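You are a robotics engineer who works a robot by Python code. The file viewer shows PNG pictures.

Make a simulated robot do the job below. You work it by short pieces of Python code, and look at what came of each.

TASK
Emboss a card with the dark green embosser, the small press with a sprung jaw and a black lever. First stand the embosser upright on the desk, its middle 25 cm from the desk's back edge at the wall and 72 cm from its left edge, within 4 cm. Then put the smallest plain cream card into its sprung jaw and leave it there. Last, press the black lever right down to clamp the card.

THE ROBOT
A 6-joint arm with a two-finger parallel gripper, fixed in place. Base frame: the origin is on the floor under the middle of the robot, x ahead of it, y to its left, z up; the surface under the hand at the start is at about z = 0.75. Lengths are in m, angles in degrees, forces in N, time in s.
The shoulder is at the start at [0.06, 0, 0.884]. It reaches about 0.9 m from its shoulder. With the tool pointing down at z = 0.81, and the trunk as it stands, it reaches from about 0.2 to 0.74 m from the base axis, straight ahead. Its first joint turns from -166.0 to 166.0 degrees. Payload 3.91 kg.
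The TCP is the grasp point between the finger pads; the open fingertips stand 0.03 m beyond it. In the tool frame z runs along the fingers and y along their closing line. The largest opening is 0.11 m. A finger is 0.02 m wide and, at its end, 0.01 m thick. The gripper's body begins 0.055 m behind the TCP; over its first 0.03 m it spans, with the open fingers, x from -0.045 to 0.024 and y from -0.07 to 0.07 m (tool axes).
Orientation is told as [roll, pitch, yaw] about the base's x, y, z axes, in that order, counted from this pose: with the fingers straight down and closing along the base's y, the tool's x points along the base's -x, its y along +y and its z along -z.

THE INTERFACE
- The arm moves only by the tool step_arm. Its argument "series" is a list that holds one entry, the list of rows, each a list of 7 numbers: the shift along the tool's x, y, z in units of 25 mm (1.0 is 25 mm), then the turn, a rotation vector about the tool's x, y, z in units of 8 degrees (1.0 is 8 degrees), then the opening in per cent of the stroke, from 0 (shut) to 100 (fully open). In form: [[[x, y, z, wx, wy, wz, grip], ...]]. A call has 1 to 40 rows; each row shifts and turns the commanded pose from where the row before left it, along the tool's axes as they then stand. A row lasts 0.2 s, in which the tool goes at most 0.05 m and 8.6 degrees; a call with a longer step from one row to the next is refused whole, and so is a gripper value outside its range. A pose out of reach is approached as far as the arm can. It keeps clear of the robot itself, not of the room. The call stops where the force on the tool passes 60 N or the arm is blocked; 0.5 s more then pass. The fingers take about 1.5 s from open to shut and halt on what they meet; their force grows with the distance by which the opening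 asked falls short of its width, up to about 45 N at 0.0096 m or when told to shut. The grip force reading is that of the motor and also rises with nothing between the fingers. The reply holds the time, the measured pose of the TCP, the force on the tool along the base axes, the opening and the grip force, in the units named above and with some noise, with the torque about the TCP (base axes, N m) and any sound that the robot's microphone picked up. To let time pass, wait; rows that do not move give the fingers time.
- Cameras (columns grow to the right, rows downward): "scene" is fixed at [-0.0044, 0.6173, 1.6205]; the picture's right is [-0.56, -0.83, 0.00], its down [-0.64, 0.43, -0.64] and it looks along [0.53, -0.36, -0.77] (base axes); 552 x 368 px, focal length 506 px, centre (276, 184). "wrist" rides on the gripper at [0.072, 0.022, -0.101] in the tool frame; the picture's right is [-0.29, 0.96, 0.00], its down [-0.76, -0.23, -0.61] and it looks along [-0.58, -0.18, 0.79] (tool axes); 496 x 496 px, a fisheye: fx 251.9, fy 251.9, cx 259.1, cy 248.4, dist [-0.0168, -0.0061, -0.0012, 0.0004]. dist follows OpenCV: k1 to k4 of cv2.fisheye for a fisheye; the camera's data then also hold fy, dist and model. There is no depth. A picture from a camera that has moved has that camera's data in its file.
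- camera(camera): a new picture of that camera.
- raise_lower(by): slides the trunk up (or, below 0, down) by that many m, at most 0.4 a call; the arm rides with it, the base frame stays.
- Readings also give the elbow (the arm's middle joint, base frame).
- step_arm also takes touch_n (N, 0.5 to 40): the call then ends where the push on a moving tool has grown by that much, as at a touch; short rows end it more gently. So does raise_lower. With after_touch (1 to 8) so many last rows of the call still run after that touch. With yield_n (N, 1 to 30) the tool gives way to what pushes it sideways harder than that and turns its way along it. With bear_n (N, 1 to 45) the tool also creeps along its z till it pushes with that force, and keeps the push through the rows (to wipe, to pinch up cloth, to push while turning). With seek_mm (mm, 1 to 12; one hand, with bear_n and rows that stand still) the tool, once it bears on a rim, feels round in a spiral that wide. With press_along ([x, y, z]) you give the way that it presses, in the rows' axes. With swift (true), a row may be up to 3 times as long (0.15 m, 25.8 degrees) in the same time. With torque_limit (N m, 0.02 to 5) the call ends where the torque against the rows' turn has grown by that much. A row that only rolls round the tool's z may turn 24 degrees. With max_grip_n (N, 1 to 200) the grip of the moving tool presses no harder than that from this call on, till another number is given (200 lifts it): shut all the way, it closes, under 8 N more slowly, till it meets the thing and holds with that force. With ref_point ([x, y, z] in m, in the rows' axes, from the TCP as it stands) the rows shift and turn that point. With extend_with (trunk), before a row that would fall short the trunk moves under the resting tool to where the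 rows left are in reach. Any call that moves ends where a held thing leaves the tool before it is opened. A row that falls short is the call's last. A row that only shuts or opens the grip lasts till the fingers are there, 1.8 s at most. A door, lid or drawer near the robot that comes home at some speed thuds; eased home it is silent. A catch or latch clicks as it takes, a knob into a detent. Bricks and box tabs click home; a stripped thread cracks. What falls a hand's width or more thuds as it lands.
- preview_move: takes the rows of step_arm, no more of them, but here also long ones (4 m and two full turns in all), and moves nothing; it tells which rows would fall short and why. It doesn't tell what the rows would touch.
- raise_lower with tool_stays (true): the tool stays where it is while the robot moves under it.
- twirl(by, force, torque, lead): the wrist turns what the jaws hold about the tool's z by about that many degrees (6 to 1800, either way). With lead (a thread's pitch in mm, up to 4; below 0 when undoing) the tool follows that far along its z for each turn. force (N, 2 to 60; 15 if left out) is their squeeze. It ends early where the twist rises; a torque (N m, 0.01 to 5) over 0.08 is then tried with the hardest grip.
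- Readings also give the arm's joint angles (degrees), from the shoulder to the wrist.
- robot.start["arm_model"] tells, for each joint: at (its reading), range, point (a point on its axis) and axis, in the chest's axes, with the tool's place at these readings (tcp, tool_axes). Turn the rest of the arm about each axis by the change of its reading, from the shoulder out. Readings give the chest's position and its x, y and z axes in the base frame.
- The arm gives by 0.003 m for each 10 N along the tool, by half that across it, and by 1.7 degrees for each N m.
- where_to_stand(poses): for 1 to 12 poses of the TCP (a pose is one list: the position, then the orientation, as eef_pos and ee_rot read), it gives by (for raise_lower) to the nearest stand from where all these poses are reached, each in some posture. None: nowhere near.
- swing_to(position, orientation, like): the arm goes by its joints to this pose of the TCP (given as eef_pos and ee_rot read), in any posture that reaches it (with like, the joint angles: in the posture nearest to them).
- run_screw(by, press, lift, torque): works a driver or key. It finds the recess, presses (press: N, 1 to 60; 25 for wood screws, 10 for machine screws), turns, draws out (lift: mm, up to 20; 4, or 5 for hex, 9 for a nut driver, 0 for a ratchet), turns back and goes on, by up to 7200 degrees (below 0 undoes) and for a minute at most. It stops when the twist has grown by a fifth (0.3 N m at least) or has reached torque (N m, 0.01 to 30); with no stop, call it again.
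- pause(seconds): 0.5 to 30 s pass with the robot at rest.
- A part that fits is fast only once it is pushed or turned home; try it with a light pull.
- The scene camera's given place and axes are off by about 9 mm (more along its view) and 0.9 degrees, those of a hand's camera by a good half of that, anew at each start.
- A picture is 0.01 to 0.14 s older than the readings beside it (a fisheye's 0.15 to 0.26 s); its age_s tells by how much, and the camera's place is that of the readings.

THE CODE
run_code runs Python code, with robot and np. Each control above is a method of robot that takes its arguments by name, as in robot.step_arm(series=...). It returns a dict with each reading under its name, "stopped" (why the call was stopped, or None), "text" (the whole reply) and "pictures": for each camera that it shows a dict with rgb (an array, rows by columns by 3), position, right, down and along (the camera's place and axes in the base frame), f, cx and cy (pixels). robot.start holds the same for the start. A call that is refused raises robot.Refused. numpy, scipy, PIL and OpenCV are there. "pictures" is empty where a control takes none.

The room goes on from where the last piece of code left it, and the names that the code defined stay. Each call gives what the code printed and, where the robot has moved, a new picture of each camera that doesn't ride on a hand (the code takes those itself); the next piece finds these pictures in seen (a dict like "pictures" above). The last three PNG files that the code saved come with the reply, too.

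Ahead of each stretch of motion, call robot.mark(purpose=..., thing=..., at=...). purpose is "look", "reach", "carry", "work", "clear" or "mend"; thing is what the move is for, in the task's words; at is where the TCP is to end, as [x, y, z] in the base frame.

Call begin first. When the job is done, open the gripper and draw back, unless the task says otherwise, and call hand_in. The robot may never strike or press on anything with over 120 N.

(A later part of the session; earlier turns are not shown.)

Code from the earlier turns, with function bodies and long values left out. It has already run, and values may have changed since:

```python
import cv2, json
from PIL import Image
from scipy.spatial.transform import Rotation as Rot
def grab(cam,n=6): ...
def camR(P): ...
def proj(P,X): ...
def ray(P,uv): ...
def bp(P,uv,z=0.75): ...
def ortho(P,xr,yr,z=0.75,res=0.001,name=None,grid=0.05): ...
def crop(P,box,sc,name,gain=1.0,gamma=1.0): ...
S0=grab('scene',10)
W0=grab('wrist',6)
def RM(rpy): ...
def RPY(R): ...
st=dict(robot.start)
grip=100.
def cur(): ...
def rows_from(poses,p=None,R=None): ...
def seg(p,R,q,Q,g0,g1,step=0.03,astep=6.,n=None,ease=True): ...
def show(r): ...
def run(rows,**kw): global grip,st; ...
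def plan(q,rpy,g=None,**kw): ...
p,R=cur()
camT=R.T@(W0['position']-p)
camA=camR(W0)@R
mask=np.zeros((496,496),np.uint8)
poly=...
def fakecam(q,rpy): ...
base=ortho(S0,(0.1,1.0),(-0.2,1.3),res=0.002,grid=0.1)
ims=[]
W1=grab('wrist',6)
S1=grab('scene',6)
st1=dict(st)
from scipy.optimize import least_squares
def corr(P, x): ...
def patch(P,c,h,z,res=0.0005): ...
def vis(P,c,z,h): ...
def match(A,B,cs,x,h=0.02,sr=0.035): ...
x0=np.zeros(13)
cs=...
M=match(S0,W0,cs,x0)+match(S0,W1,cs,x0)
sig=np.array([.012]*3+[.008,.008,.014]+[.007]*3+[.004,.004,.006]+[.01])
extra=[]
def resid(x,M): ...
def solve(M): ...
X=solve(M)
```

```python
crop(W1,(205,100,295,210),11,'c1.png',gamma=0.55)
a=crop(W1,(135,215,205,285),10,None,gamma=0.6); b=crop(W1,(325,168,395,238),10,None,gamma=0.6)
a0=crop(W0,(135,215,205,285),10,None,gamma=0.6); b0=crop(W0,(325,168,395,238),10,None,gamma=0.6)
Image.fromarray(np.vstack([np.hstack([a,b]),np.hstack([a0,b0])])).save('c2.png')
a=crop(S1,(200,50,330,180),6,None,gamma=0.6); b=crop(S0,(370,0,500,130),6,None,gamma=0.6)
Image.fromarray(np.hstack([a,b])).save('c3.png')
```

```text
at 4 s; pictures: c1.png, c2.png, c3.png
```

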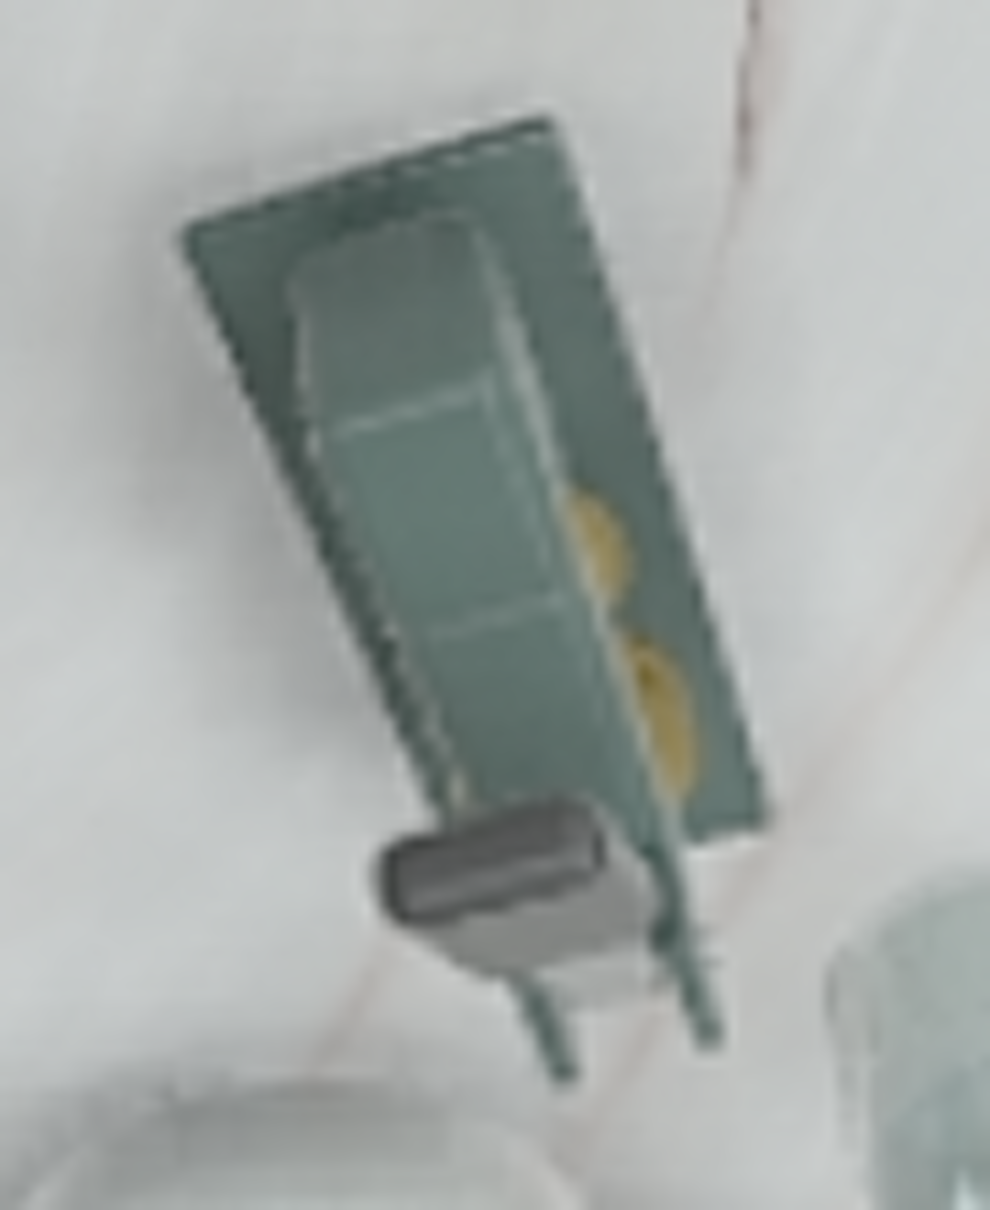

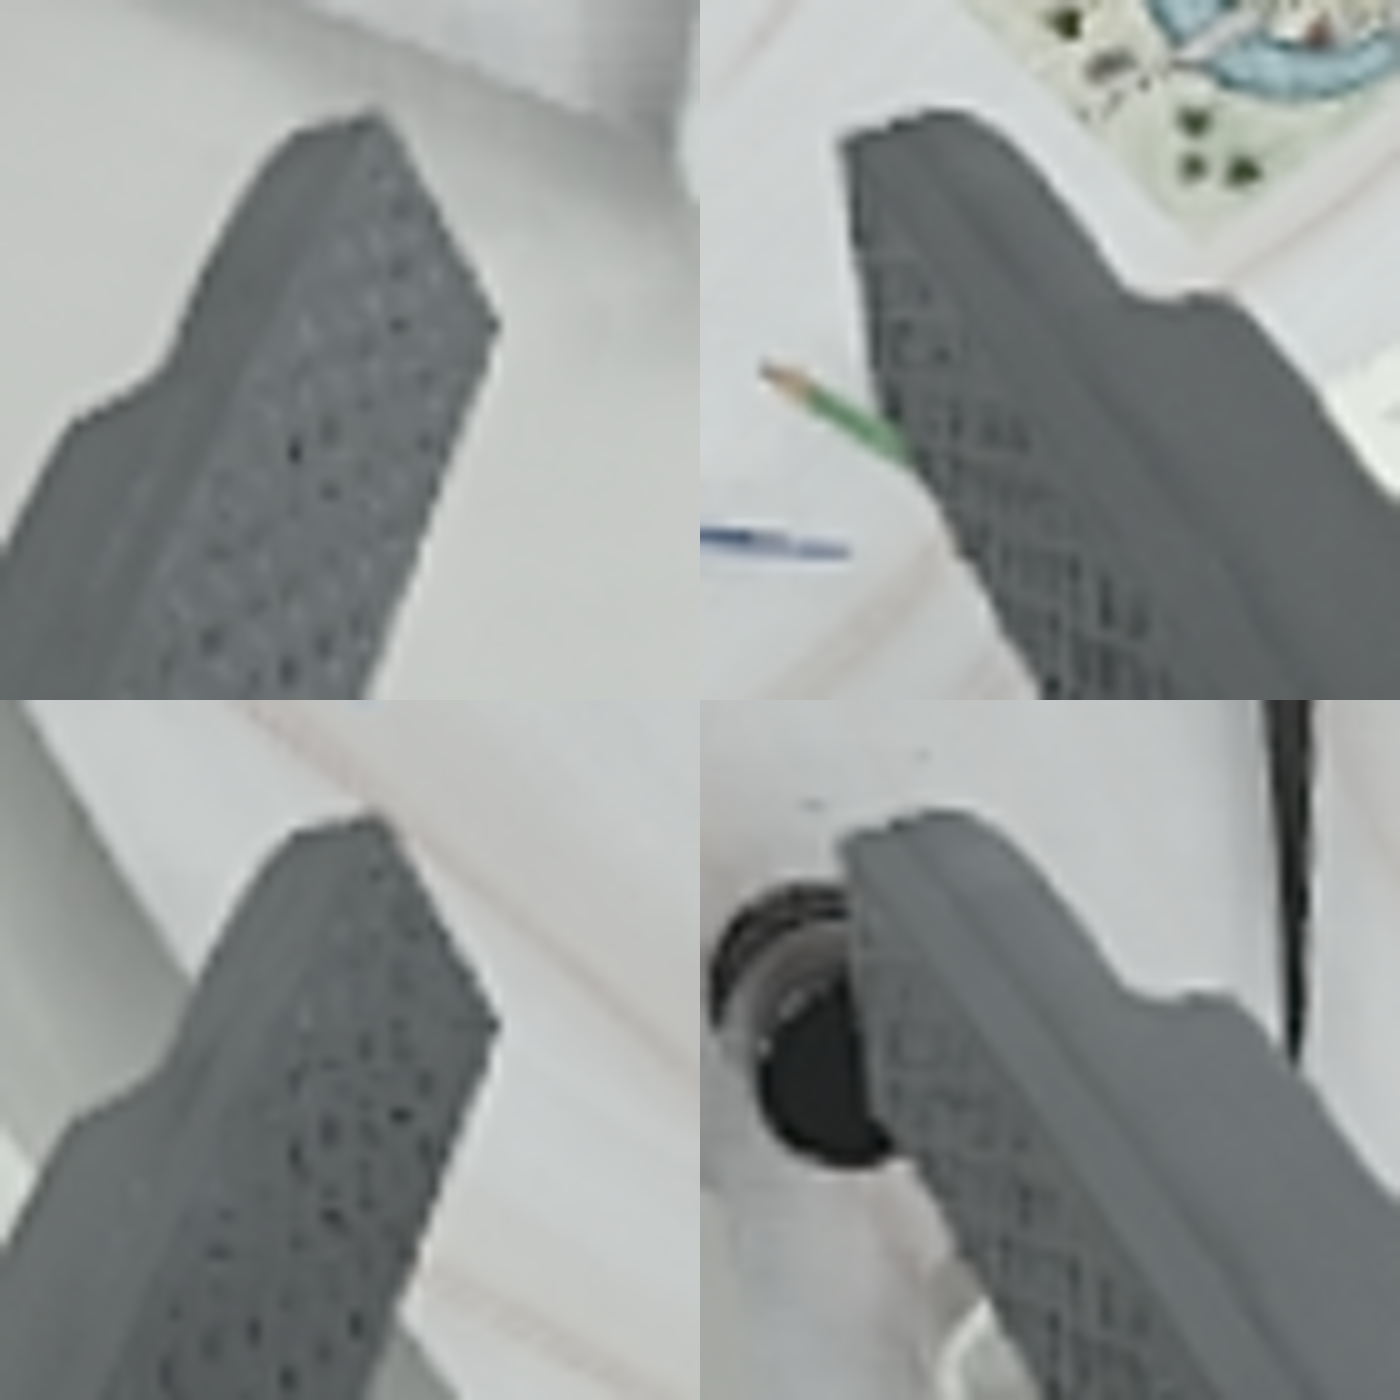

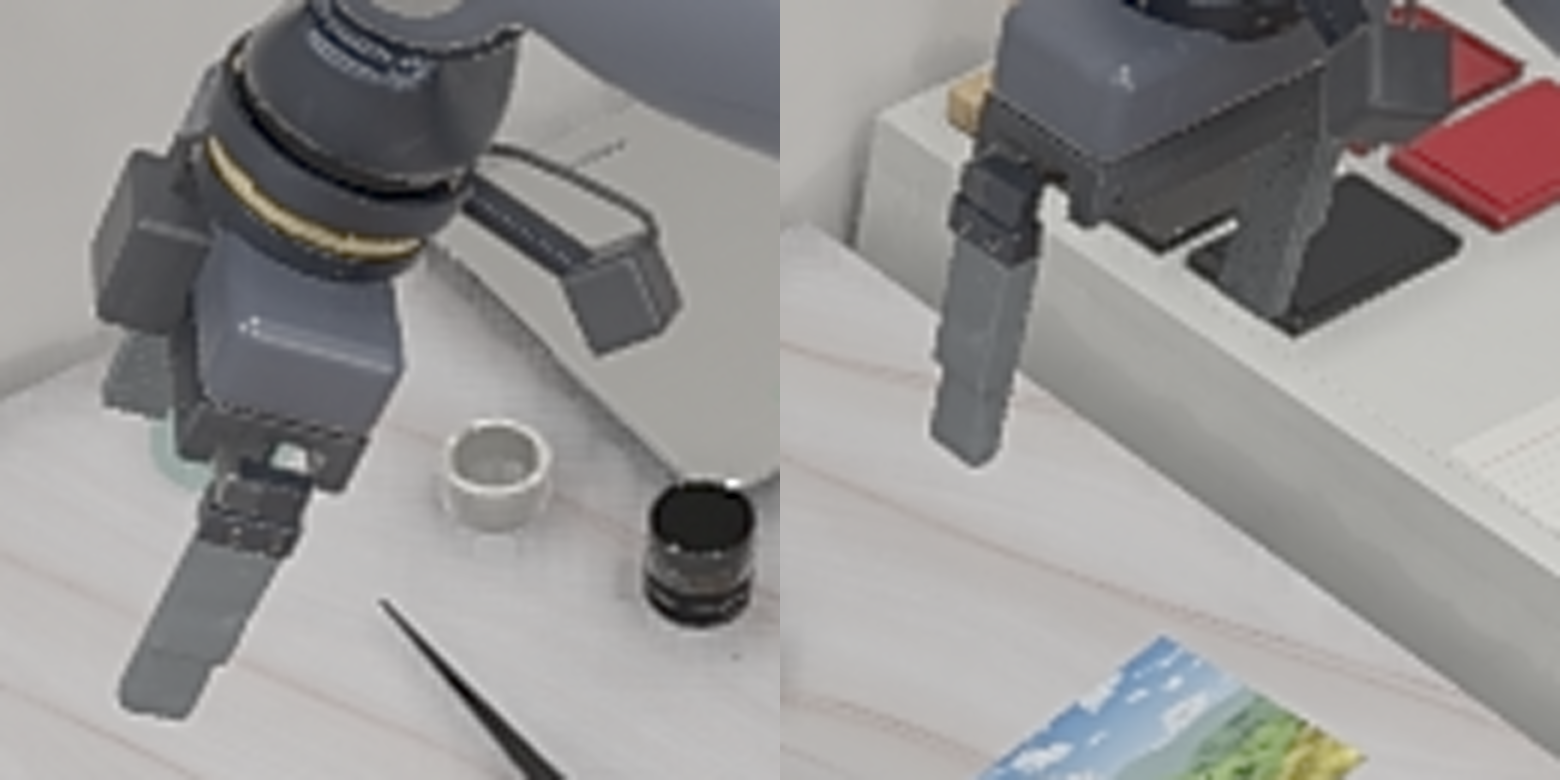

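```python
def U(box,sc,uv): return np.array([box[0]+(uv[0]+.5)/sc-.5,box[1]+(uv[1]+.5)/sc-.5])
p1=np.array(st1['eef_pos']);R1=RM(st1['ee_rot']); p0=np.array(robot.start['eef_pos']);Rs=RM(robot.start['ee_rot'])
print(R1.T@(W1['position']-p1),camR(W1)@R1)
tips=np.array([[.01,-.055,.03],[-.01,-.055,.03],[.01,.055,.03],[-.01,.055,.03]]); tuv=np.array([(172.3,225.0),(184.7,246.7),(338.1,181.3),(342.1,208.5)])
WT=dict(W0); WT['position']=np.array([0.072,0.022,-0.101]); WT['right'],WT['down'],WT['along']=(camA+camR(W1)@R1)/2
print(proj(WT,tips)-tuv); print(proj(corr(WT,X),tips)-tuv)
sA=U((200,50),6,(152,713)); sB=U((370,0),6,(953-780,455))
print(proj(corr(S0,X),p1+R1@[0,.063,.029])-sA, proj(corr(S0,X),p0+Rs@[0,.063,.029])-sB)
extra[:]=[lambda x:(proj(corr(WT,x),tips)-tuv).ravel()/1.0,
 lambda x:np.r_[proj(corr(S0,x),p1+R1@[0,.063,.029])-sA, proj(corr(S0,x),p0+Rs@[0,.063,.029])-sB]/1.5]
X=solve(M)
def tri(obs):
    A=np.zeros((3,3));b=np.zeros(3);L=[]
    for P,uv in obs:
        C=corr(P,X); d=ray(C,uv); N=np.eye(3)-np.outer(d,d); A+=N; b+=N@C['position']; L.append((N,C['position']))
    q=np.linalg.solve(A,b); return q,max(np.linalg.norm(N@(q-o)) for N,o in L)
feat=dict(fl=((192,858),(772,825)),bl=((1050,778),(557,128)),br=((1045,533),(180,243)),coltopL=((962,560),(490,385)),coltopR=((955,462),(330,432)),seamL=((735,580),(560,598)),
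 earL=((245,540),(712,1050)),earR=((255,428),(568,1085)),levL=((805,283),(598,868)),levR=((805,175),(410,920)))
def measure():
    F={}
    for k,(a,b) in feat.items():
        F[k],e=tri([(S0,U((115,165),12,a)),(W1,U((205,100),11,b))]); print(k,F[k],round(e,4))
    return F
F=measure()
```

```text
[ 0.0722  0.0204 -0.1028] [[-0.2895  0.9572 -0.001 ]
 [-0.7596 -0.2303 -0.6084]
 [-0.5825 -0.1755  0.7936]]
[[-0.6991  0.2874]
 [ 0.3277  2.3309]
 [ 7.1667 -2.962 ]
 [ 6.9986 -0.8045]]
[[ 4.3305  8.1506]
 [ 4.4023  8.3075]
 [-0.0379  8.5723]
 [-0.1012  8.3014]]
[-3.6301 -0.2125] [-1.1527 -3.3714]
[-0.0111 -0.0159  0.0141  0.0029 -0.0061 -0.0091  0.0096  0.0026 -0.0063  0.0018  0.0024 -0.0091  0.7486]
sd [0.0024 0.0032 0.0015 0.0029 0.0027 0.0031 0.0021 0.0022 0.0011 0.0005 0.0005 0.0011 0.0023]
[ 0.4 -0.5  0.4  0.2  0.4  0.2  0.7 -0.7 -1.  32.   0.3 -0.2  0.2 -0.4  0.5 -0.6 -0.   0.  -1.3  0.4  0.4  0.7 -0.2  0.6 -1.2  0.3  0.1  0.4  0.2 -0.1 -0.2
  0.1 -0.4 -0.7 -0.5 -0.6 -0.9 -0.2  0.2  0.7  0.7  0.1  0.8 -0.4 -0.  -0.  -0.   1.3 -0.5  0.1 -0.5  0.5 -0.5  0.4  0.5 -0.6  0.5 -0.3  1.  -0.6  0.6  0.
  0.5 -0.1  1.3 -4.7  1.5 -4.6 -0.7  0.1 -0.6  0.1 -0.4  0.3 -0.2  0.4 -1.   0.4  2.4 -4.5 -1.4  0.8 -0.8  0.1  1.  -0.3  1.   0.8 -0.8 -0.2 -0.8  0.4 -0.
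 -0.4  0.7 -1.1 -0.9 -1.3  1.2  0.4 -0.8 -0.7  1.4  0.4 -0.9  0.4  0.6 -1.5 -0.1]
fl [0.6519 0.5562 0.7535] 0.0006
bl [0.5803 0.4262 0.7541] 0.0006
br [0.6293 0.4007 0.7521] 0.001
coltopL [0.599  0.4265 0.7988] 0.0012
coltopR [0.6189 0.4171 0.7973] 0.001
seamL [0.6182 0.4601 0.7984] 0.0015
earL [0.6541 0.5275 0.8218] 0.0006
earR [0.6743 0.5164 0.8219] 0.0002
levL [0.6042 0.4388 0.8782] 0.0012
levR [0.6239 0.4283 0.8783] 0.001
at 4 s; pictures: none, as the robot has not moved
```

```python
def frame(F):
    c=(F['fl']+F['br'])/2; d=F['fl']-F['bl']; return np.array([c[0],c[1],X[12]]),np.degrees(np.arctan2(d[1],d[0]))
def E(c,phi,u,v,h):
    a=np.radians(phi); return np.array(c)+[u*np.cos(a)-v*np.sin(a),u*np.sin(a)+v*np.cos(a),h]
def toE(c,phi,q):
    a=np.radians(phi); d=np.array(q)-c; return np.array([d[0]*np.cos(a)+d[1]*np.sin(a),-d[0]*np.sin(a)+d[1]*np.cos(a),d[2]])
c0,phi0=frame(F); print(c0,phi0)
for k in F: print(k,toE(c0,phi0,F[k]))
rpy=[0,-46,phi0]; G=E(c0,phi0,-0.057,0,0.043); pre=G-RM(rpy)[:,2]*0.075; print(G,pre)
rows=plan(pre,rpy,g=62,step=0.02,astep=4); t=robot.preview_move(series=[rows])['text']; print(t)
if 'every row' in t:
    robot.mark(purpose='reach',thing='dark green embosser',at=[float(v) for v in G])
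    run(rows)
    W2=grab('wrist',6); S2=grab('scene',6); st2=dict(st)
    crop(W2,(0,0,496,496),2.5,'w.png',gamma=0.7)
    crop(W2,(180,130,330,310),7,'c1.png',gamma=0.55)
```

```text
[0.6406 0.4784 0.7486] 61.182583933247805
fl [0.0736 0.0276 0.0049]
bl [-0.0749  0.0276  0.0055]
br [-0.0736 -0.0276  0.0035]
coltopL [-0.0656  0.0114  0.0502]
coltopR [-0.0642 -0.0106  0.0487]
seamL [-0.0269  0.0108  0.0498]
earL [0.0495 0.0118 0.0732]
earR [ 0.0495 -0.0112  0.0734]
levL [-0.0523  0.0127  0.1296]
levR [-0.052  -0.0095  0.1297]
[0.6131 0.4285 0.7916] [0.5871 0.3812 0.8437]
every row is in reach
{'stopped': None, 'time': 6.5, 'eef_pos': [0.5888, 0.3813, 0.8448], 'ee_rot': [0.1, -46.0, 61.2], 'contact_force': [-0.2, 0.6, -0.8], 'wrist_torque': [0.02, 0.05, 0.01], 'gripper_width': 0.0677, 'grip_force': 0.1, 'joint angles': [-28.8, 44.6, 0.0, 71.7, 47.8, 31.6, -67.0]}
["joints allow a turn about the tool's z of: [240.0, -100.0]"]
at 7 s; pictures: scene, w.png, c1.png
```

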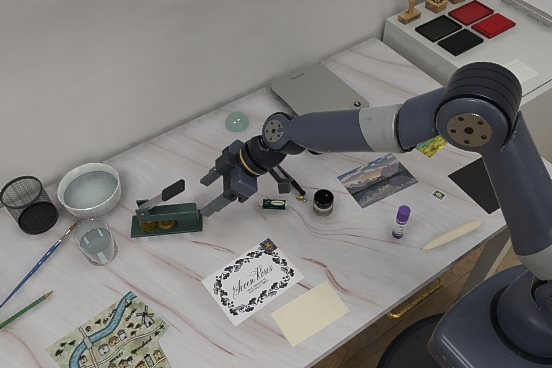

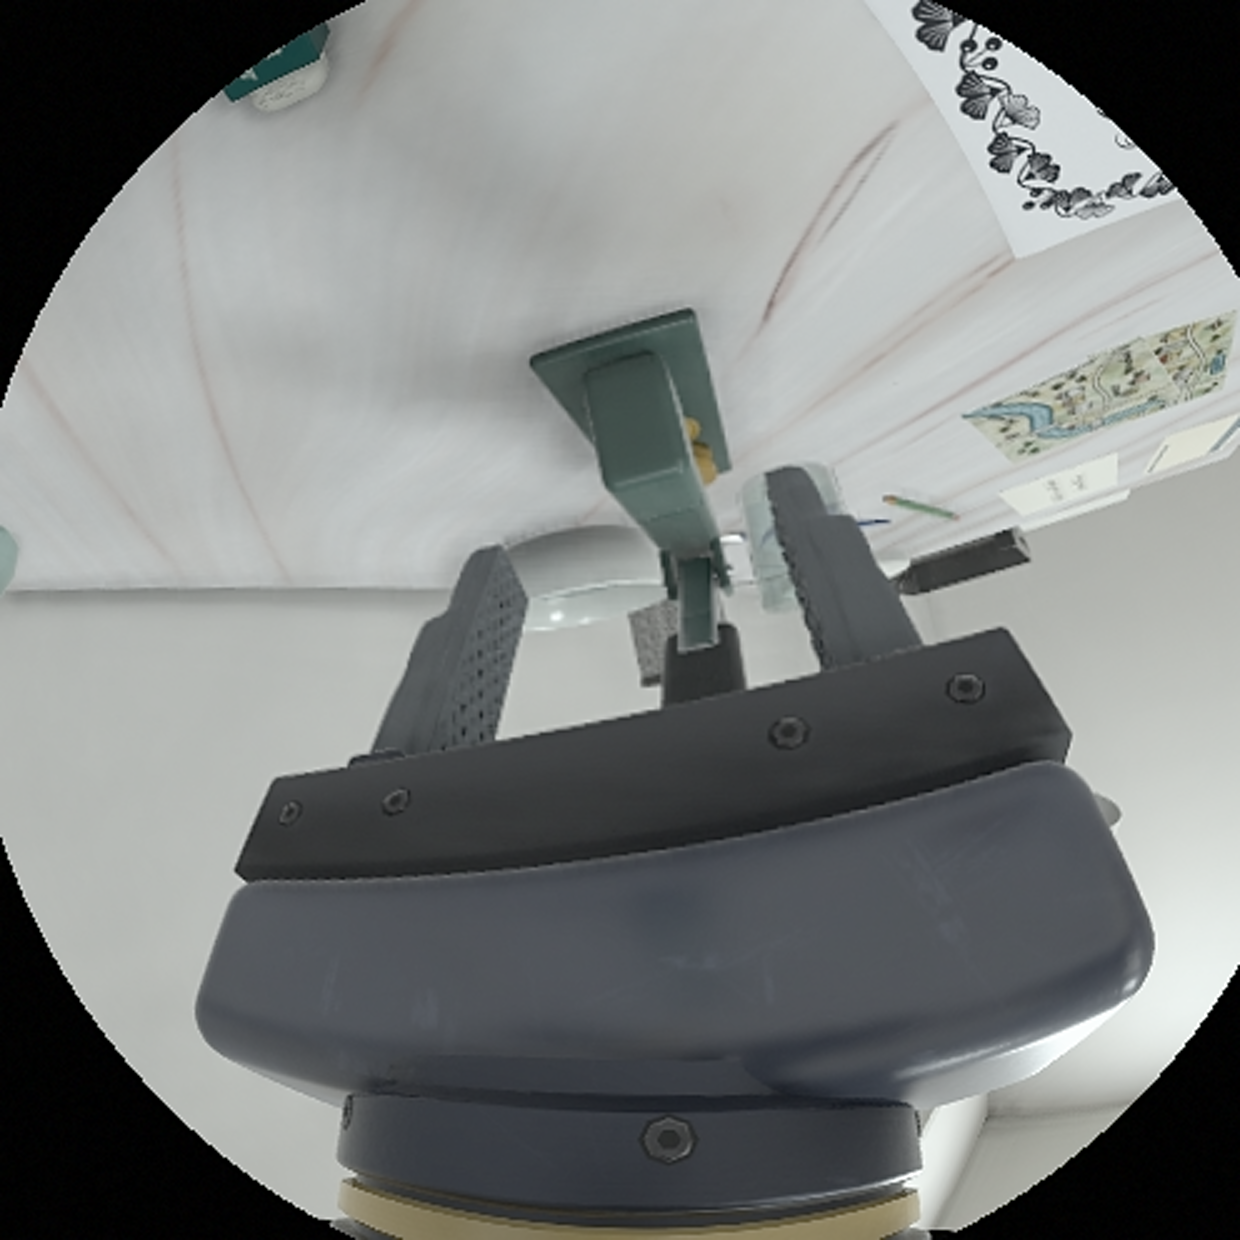

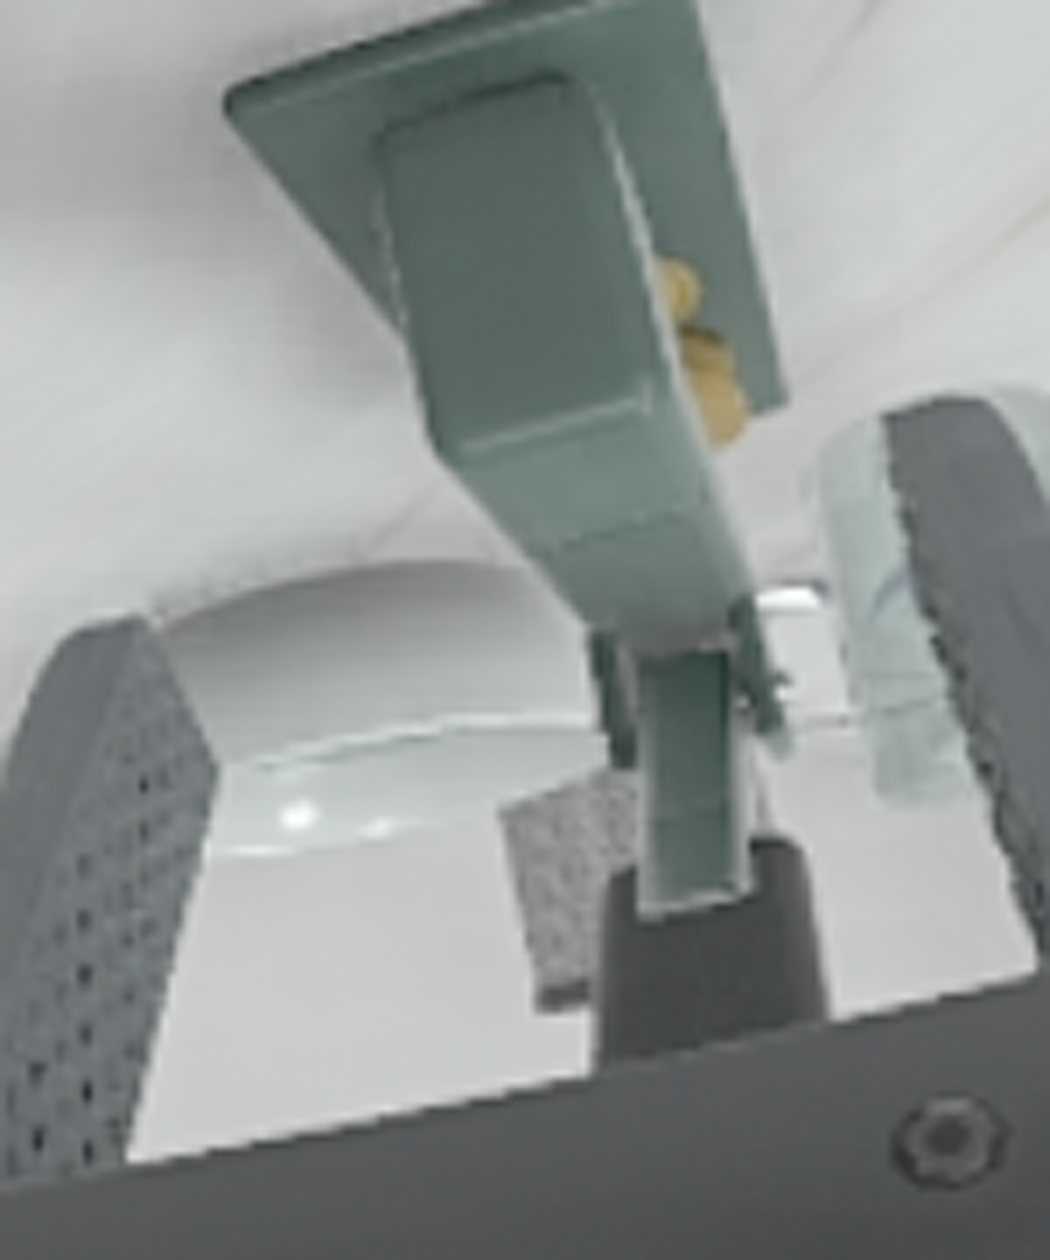

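```python
p2=np.array(st2['eef_pos']);R2=RM(st2['ee_rot']); print(R2.T@(W2['position']-p2))
f2=dict(fl=U((180,130),7,(790,405)),bl=U((0,0),2.5,(696,317)),br=U((180,130),7,(222,112)),coltopL=U((180,130),7,(650,402)),coltopR=U((180,130),7,(447,452)),earL=U((180,130),7,(780,752)),earR=U((180,130),7,(624,770)))
for k in f2: print(k,proj(corr(W2,X),F[k])-f2[k])
T3=[[(S0,U((115,165),12,feat[k][0])),(W1,U((205,100),11,feat[k][1])),(W2,f2[k])] for k in f2]
def r3(x):
    out=[];cache={}
    for obs in T3:
        A=np.zeros((3,3));b=np.zeros(3);Cs=[]
        for P,uv in obs:
            if id(P) not in cache: cache[id(P)]=corr(P,x)
            C=cache[id(P)]; d=ray(C,uv); N=np.eye(3)-np.outer(d,d); A+=N; b+=N@C['position']; Cs.append((N,C['position']))
        q=np.linalg.solve(A,b)
        for N,o in Cs: out+=list(N@(q-o)/0.0012)
    return out
extra.append(r3)
M=[m for m in M if np.linalg.norm(bp(corr(m[0],X),m[2],X[12])-bp(corr(m[1],X),m[3],X[12]))<0.002]
M2=match(W1,W2,[(0.46,0.46),(0.46,0.42),(0.46,0.39),(0.43,0.46),(0.54,0.435),(0.51,0.61)],X,sr=0.012); print(len(M2))
M+=M2
X=solve(M)
F=measure()
for k,o in zip(f2,T3): F[k],e=tri(o); print(k,F[k],e)
c0,phi0=frame(F); print(c0,phi0)
for k in F: print(k,toE(c0,phi0,F[k]))
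print('tcp',toE(c0,phi0,p2))
for k,h in [('bl',0.005),('br',0.005),('fl',0.005),('coltopL',0.049),('coltopR',0.049)]: print(k,toE(c0,phi0,bp(corr(W2,X),f2[k],X[12]+h)))
ortho(corr(W1,X),(0.1,1.0),(0.0,1.4),z=X[12],name='ow.png')
ortho(corr(S0,X),(0.1,1.0),(-0.5,0.9),z=X[12],name='o.png')
crop(S2,(120,110,310,250),8,'c1.png',gamma=0.6)
```

```text
[ 0.0717  0.0206 -0.1005]
fl [0.0922 0.1093]
bl [ 0.4247 -0.6738]
br [ 0.256  -0.9536]
coltopL [ 0.7384 -1.1174]
coltopR [ 1.4873 -1.79  ]
earL [0.8187 0.7014]
earR [3.9981 2.8055]
2
[-0.0106 -0.0196  0.0146  0.0064 -0.0063 -0.0114  0.0064  0.0038 -0.0061  0.0016  0.002  -0.0098  0.749 ]
sd [0.0023 0.0031 0.0014 0.0028 0.0025 0.0021 0.0018 0.002  0.0012 0.0006 0.0005 0.0007 0.0008]
[ 0.4 -0.5  0.4  0.2  0.3  0.3  0.7 -0.5 -0.  -0.   0.  -0.2  0.4 -0.5 -0.5  0.1 -1.6  0.5  0.6  0.5 -0.2  0.4 -1.2  0.2  0.3  0.3  0.3 -0.3 -0.4  0.  -0.5
 -0.8 -1.  -0.7 -0.9 -0.1  0.3  0.7  0.9  0.1  1.  -0.1  0.1  0.2  0.2  1.2  0.   0.1 -0.1  0.5 -0.1  0.4  0.9 -0.6  0.8 -0.2  1.1 -0.5  0.6  0.1  0.7 -0.1
 -0.3 -0.1 -0.2 -0.3 -0.   0.1 -0.   0.3 -0.5 -0.2 -0.6  0.9 -1.   0.1 -0.4 -0.9 -0.7  0.1  1.3 -0.3  1.3  0.6 -1.1 -0.  -1.2  0.4 -0.1 -0.   0.5 -0.7  0.
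  0.2  0.  -0.2 -0.2 -0.3  0.2  0.   0.2  0.1  0.2  0.1 -0.1 -0.3 -0.2 -0.   0.1  0.1  0.4  0.2  0.3 -0.3 -0.3 -0.3 -0.1  0.1  0.   0.6  0.2  0.4 -0.4 -0.4
 -0.4 -0.2  0.1 -0.   0.6  0.   0.5 -0.  -0.4 -0.2 -0.6  0.4 -0.2  0.1  0.3  0.  -0.  -0.4 -0.4 -0.1  0.1  0.4 -0.1  0.8 -0.2  1.  -1.7 -0.8 -0.9  0.9  1.
 -0.9 -1.6  1.2  0.8 -0.8 -0.8  0.9  0.5 -0.9  0.4  0.5 -1.6 -0.1]
fl [0.6524 0.5571 0.7543] 0.0003
bl [0.5807 0.4266 0.7549] 0.0003
br [0.6297 0.4012 0.7529] 0.0007
coltopL [0.5993 0.4269 0.7995] 0.0009
coltopR [0.6193 0.4175 0.7981] 0.0006
seamL [0.6186 0.4605 0.7991] 0.0011
earL [0.6546 0.5282 0.8226] 0.0002
earR [0.6749 0.5171 0.8227] 0.0001
levL [0.6045 0.439  0.8789] 0.0008
levR [0.6243 0.4286 0.879 ] 0.0006
fl [0.6525 0.5572 0.7538] 0.0004616146553381117
bl [0.5809 0.4266 0.7544] 0.00043670386651231794
br [0.63   0.4011 0.7525] 0.0006780399080816362
coltopL [0.5996 0.4268 0.7993] 0.0009507323639288783
coltopR [0.6198 0.4172 0.798 ] 0.0009210257958129173
earL [0.6552 0.5284 0.8216] 0.0006705820108181079
earR [0.678  0.5176 0.8189] 0.002557764684255054
[0.6413 0.4792 0.749 ] 61.258333498586644
fl [0.0738 0.0277 0.0047]
bl [-0.0751  0.0277  0.0053]
br [-0.0738 -0.0277  0.0035]
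coltopL [-0.066   0.0114  0.0502]
coltopR [-0.0646 -0.011   0.0489]
seamL [-0.0272  0.0109  0.0501]
earL [0.0499 0.0114 0.0725]
earR [ 0.0513 -0.0137  0.0699]
levL [-0.0529  0.0129  0.1298]
levR [-0.0525 -0.0094  0.13  ]
tcp [-0.111  -0.0011  0.0958]
bl [-0.075   0.0276  0.005 ]
br [-0.0762 -0.0271  0.005 ]
fl [0.0722 0.0278 0.005 ]
coltopL [-0.0627  0.0108  0.049 ]
coltopR [-0.0641 -0.0119  0.049 ]
at 7 s; pictures: ow.png, o.png, c1.png
```

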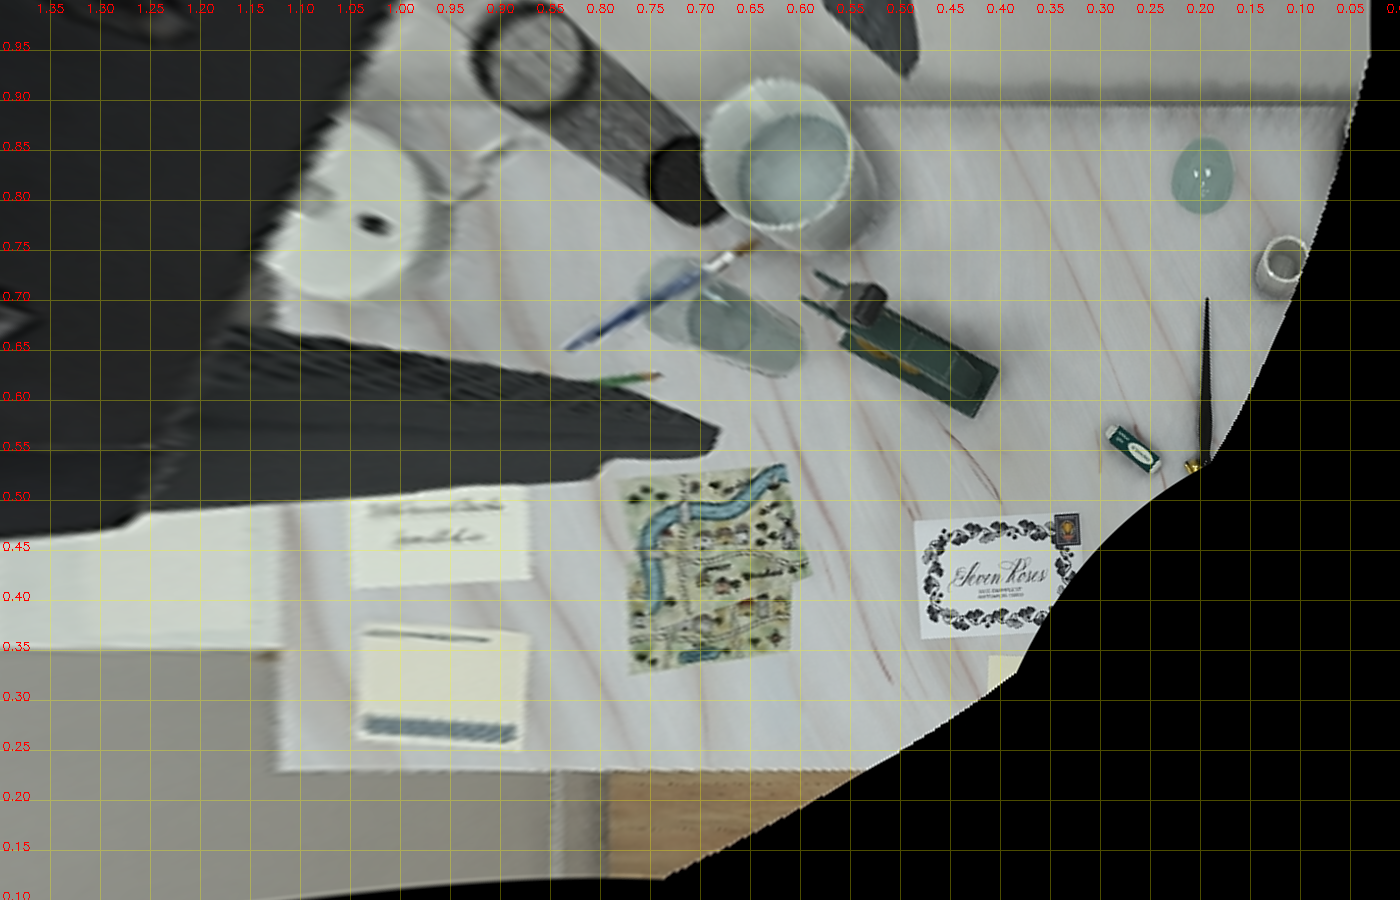

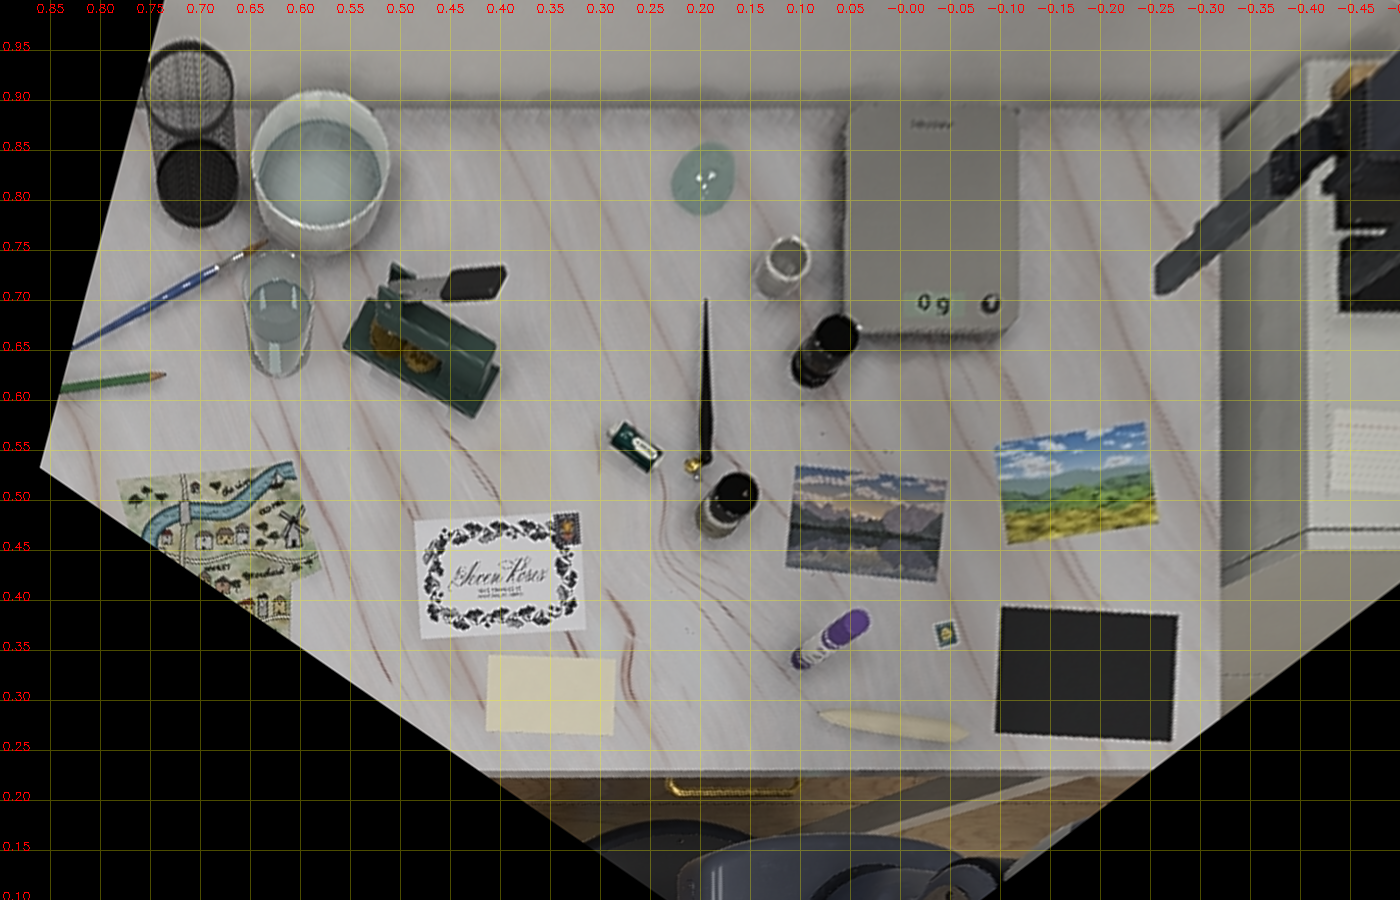

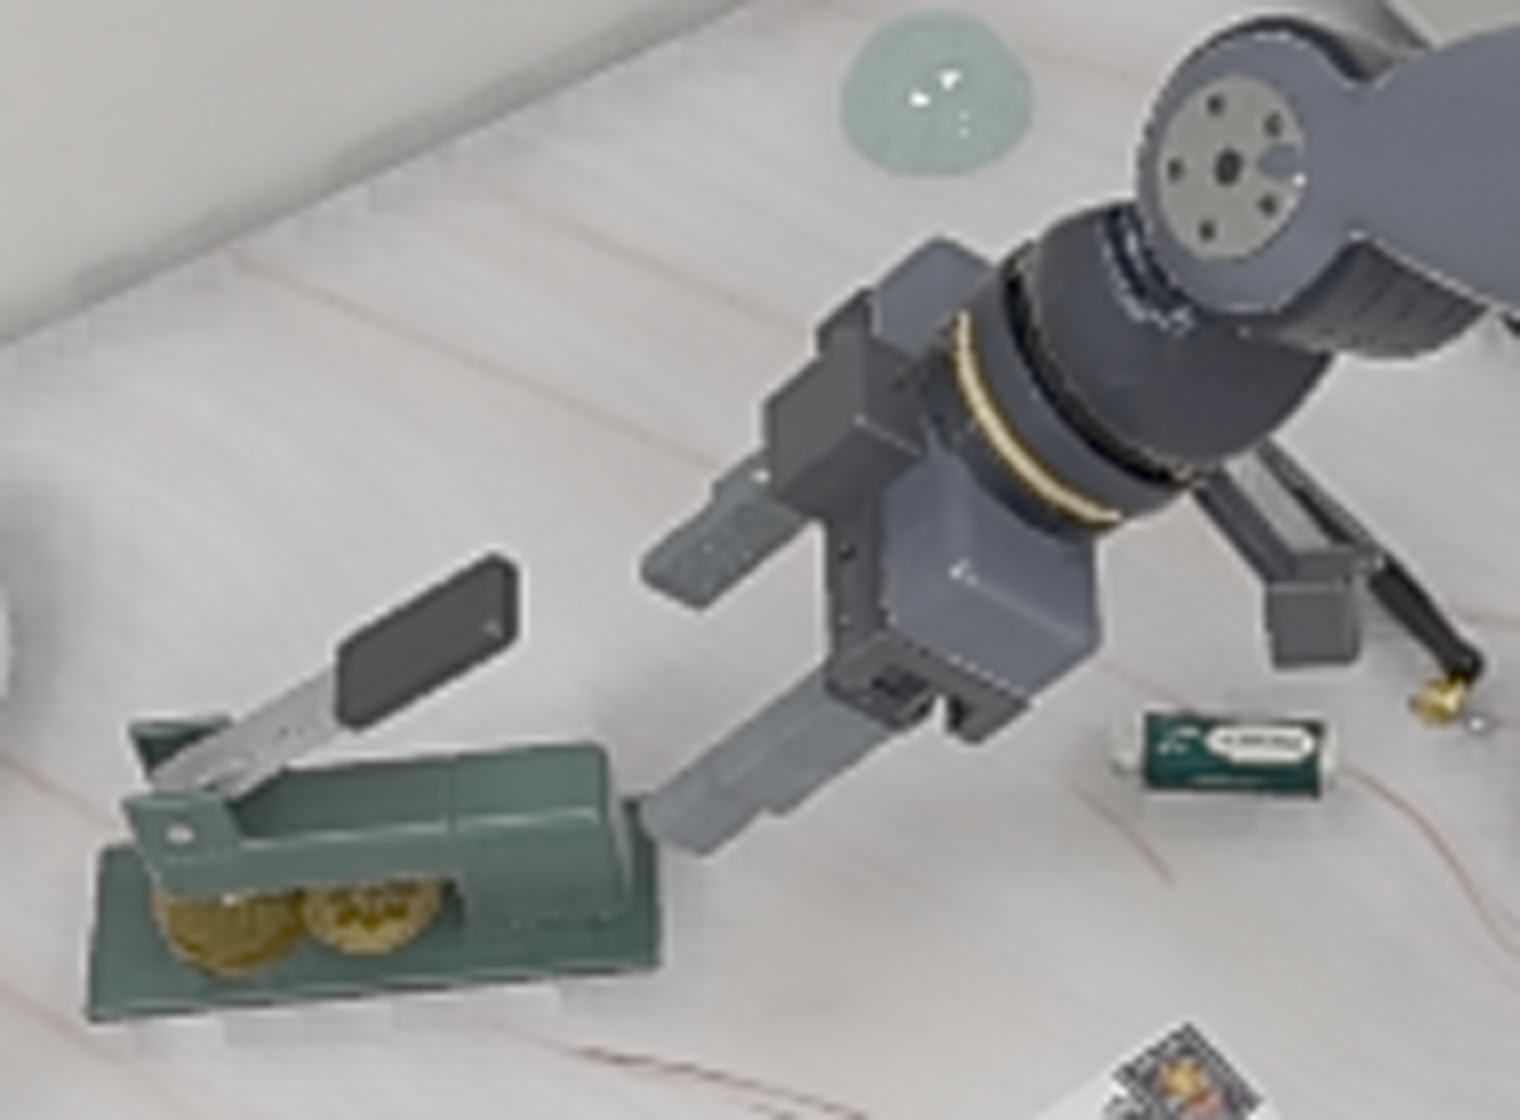

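```python
rpy=[0,-46,phi0]; G=E(c0,phi0,-0.056,0,0.041)
robot.mark(purpose='reach',thing='dark green embosser',at=[float(v) for v in G])
rows=plan(G,rpy,g=45,step=0.011)+[[0,0,0,0,0,0,0]]
run(rows)
W3=grab('wrist',4); S3=grab('scene',4); st3=dict(st)
crop(W3,(0,0,496,496),2,'w.png',gamma=0.7); crop(S3,(110,110,300,250),6,'c1.png',gamma=0.6)
```

```text
{'stopped': None, 'time': 9.1, 'eef_pos': [0.6139, 0.4313, 0.7898], 'ee_rot': [0.0, -46.2, 61.4], 'contact_force': [-1.2, -0.8, 0.2], 'wrist_torque': [0.14, 0.03, 0.03], 'gripper_width': 0.0277, 'grip_force': 45.2, 'joint angles': [-31.8, 55.7, 0.0, 61.7, 47.6, 29.0, -65.3]}
["joints allow a turn about the tool's z of: [230.0, -100.0]"]
at 9 s; pictures: scene, w.png, c1.png
```

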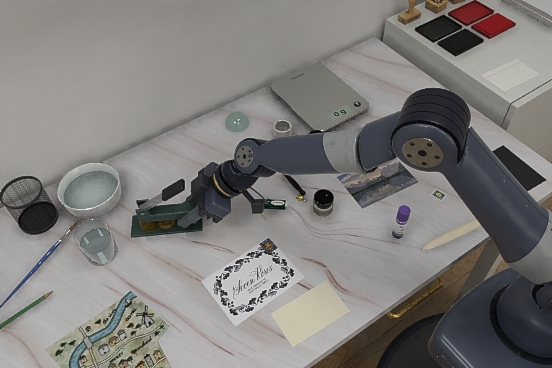

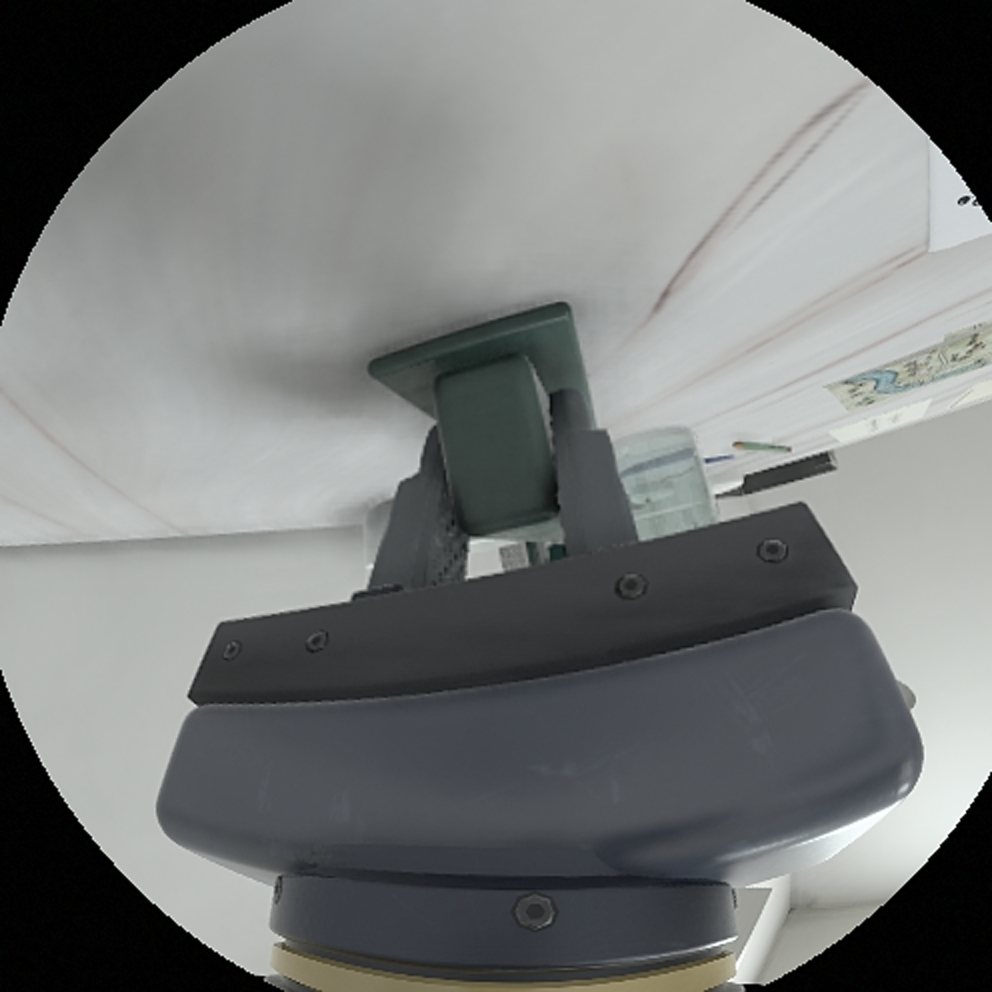

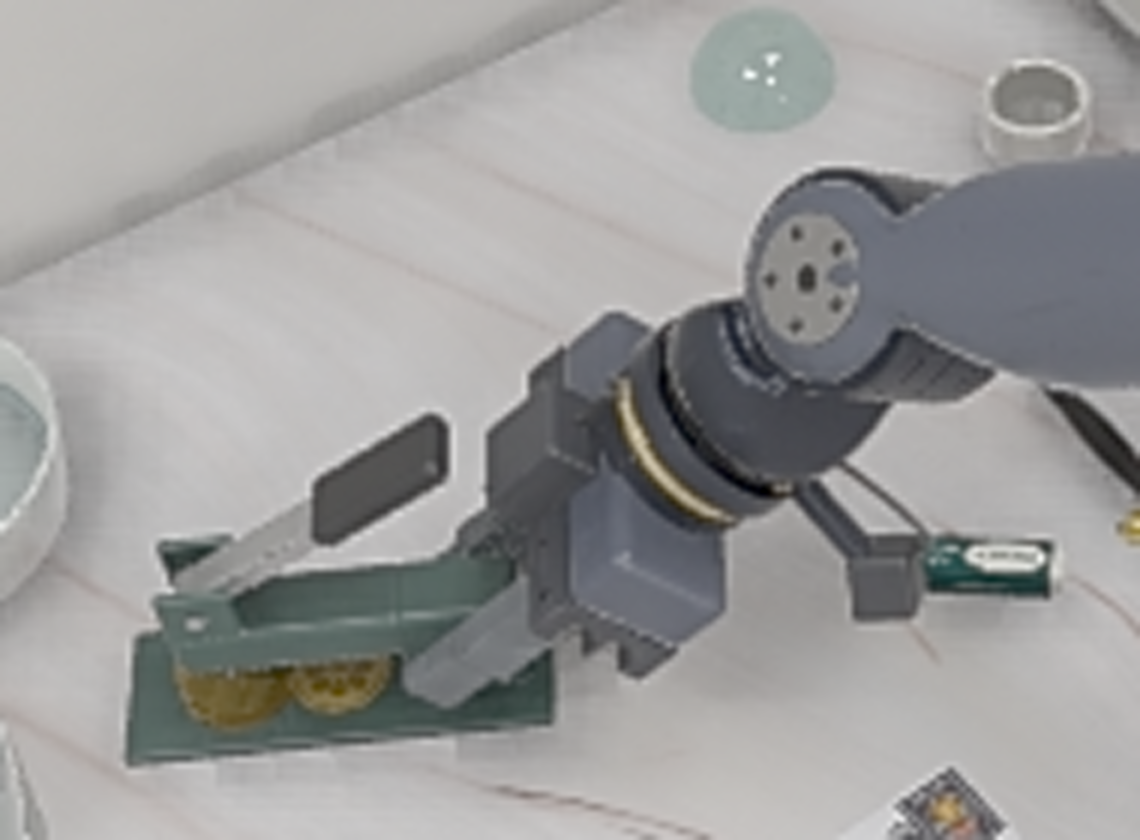

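```python
from scipy.interpolate import PchipInterpolator
def spline(keys,start=None):
    # keys: (rows since the key before, pos, rpy, grip)
    s=start if start is not None else (st['eef_pos'],st['ee_rot'],grip)
    t=np.cumsum([0]+[k[0] for k in keys]); Y=np.array([list(s[0])+list(s[1])+[s[2]]]+[list(k[1])+list(k[2])+[k[3]] for k in keys],float)
    f=PchipInterpolator(np.r_[-1,t,t[-1]+1],np.vstack([Y[0],Y,Y[-1]]))
    P=[f(i) for i in range(1,t[-1]+1)]
    rows=rows_from([(y[:3],RM(y[3:6]),float(np.clip(y[6],0,100))) for y in P],np.array(s[0],float),RM(s[1]))
    a=np.array(rows); print('rows',len(rows),'max step',np.linalg.norm(a[:,:3],axis=1).max()*.025,np.linalg.norm(a[:,3:6],axis=1).max()*8)
    return rows
off=toE(c0,phi0,st['eef_pos']); print(off)
c1=np.array([0.640,0.397,X[12]]); phi1=100.
Pl=E(c1,phi1,*off); g0=np.array(st['eef_pos']); print(Pl)
rows=spline([(4,g0+[0,-0.003,0.024],[0,-46.2,62],0),(9,Pl+[0,0.002,0.028],[0,-46.2,99],0),(3,Pl+[0,0,0.014],[0,-46.2,100],0)])
t=robot.preview_move(series=[rows])['text']; print(t)
print(robot.where_to_stand(poses=[list(map(float,E(c1,phi1,0.035,0.066,0.045)))+[0,0,10.]])['text'])
if 'every row' in t:
    robot.mark(purpose='carry',thing='dark green embosser',at=[float(v) for v in Pl])
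    run(rows)
    W4=grab('wrist',4); S4=grab('scene',4); st4=dict(st)
    crop(W4,(0,0,496,496),2,'w.png',gamma=0.7); crop(S4,(130,100,320,250),6,'c1.png',gamma=0.6)
```

```text
[-0.0551  0.001   0.0408]
[0.6486 0.3425 0.7898]
rows 16 max step 0.014525165855178691 5.944063861037803
every row is in reach
by: 0.1
{'stopped': None, 'time': 13.6, 'eef_pos': [0.6485, 0.3433, 0.8029], 'ee_rot': [-0.3, -46.0, 100.1], 'contact_force': [0.1, 0.6, -8.5], 'wrist_torque': [-0.36, -0.05, 0.01], 'gripper_width': 0.0276, 'grip_force': 44.6, 'joint angles': [-17.8, 66.9, 0.0, 36.6, 47.6, 74.8, -94.6]}
["joints allow a turn about the tool's z of: [260.0, -70.0]"]
at 14 s; pictures: scene, w.png, c1.png
```

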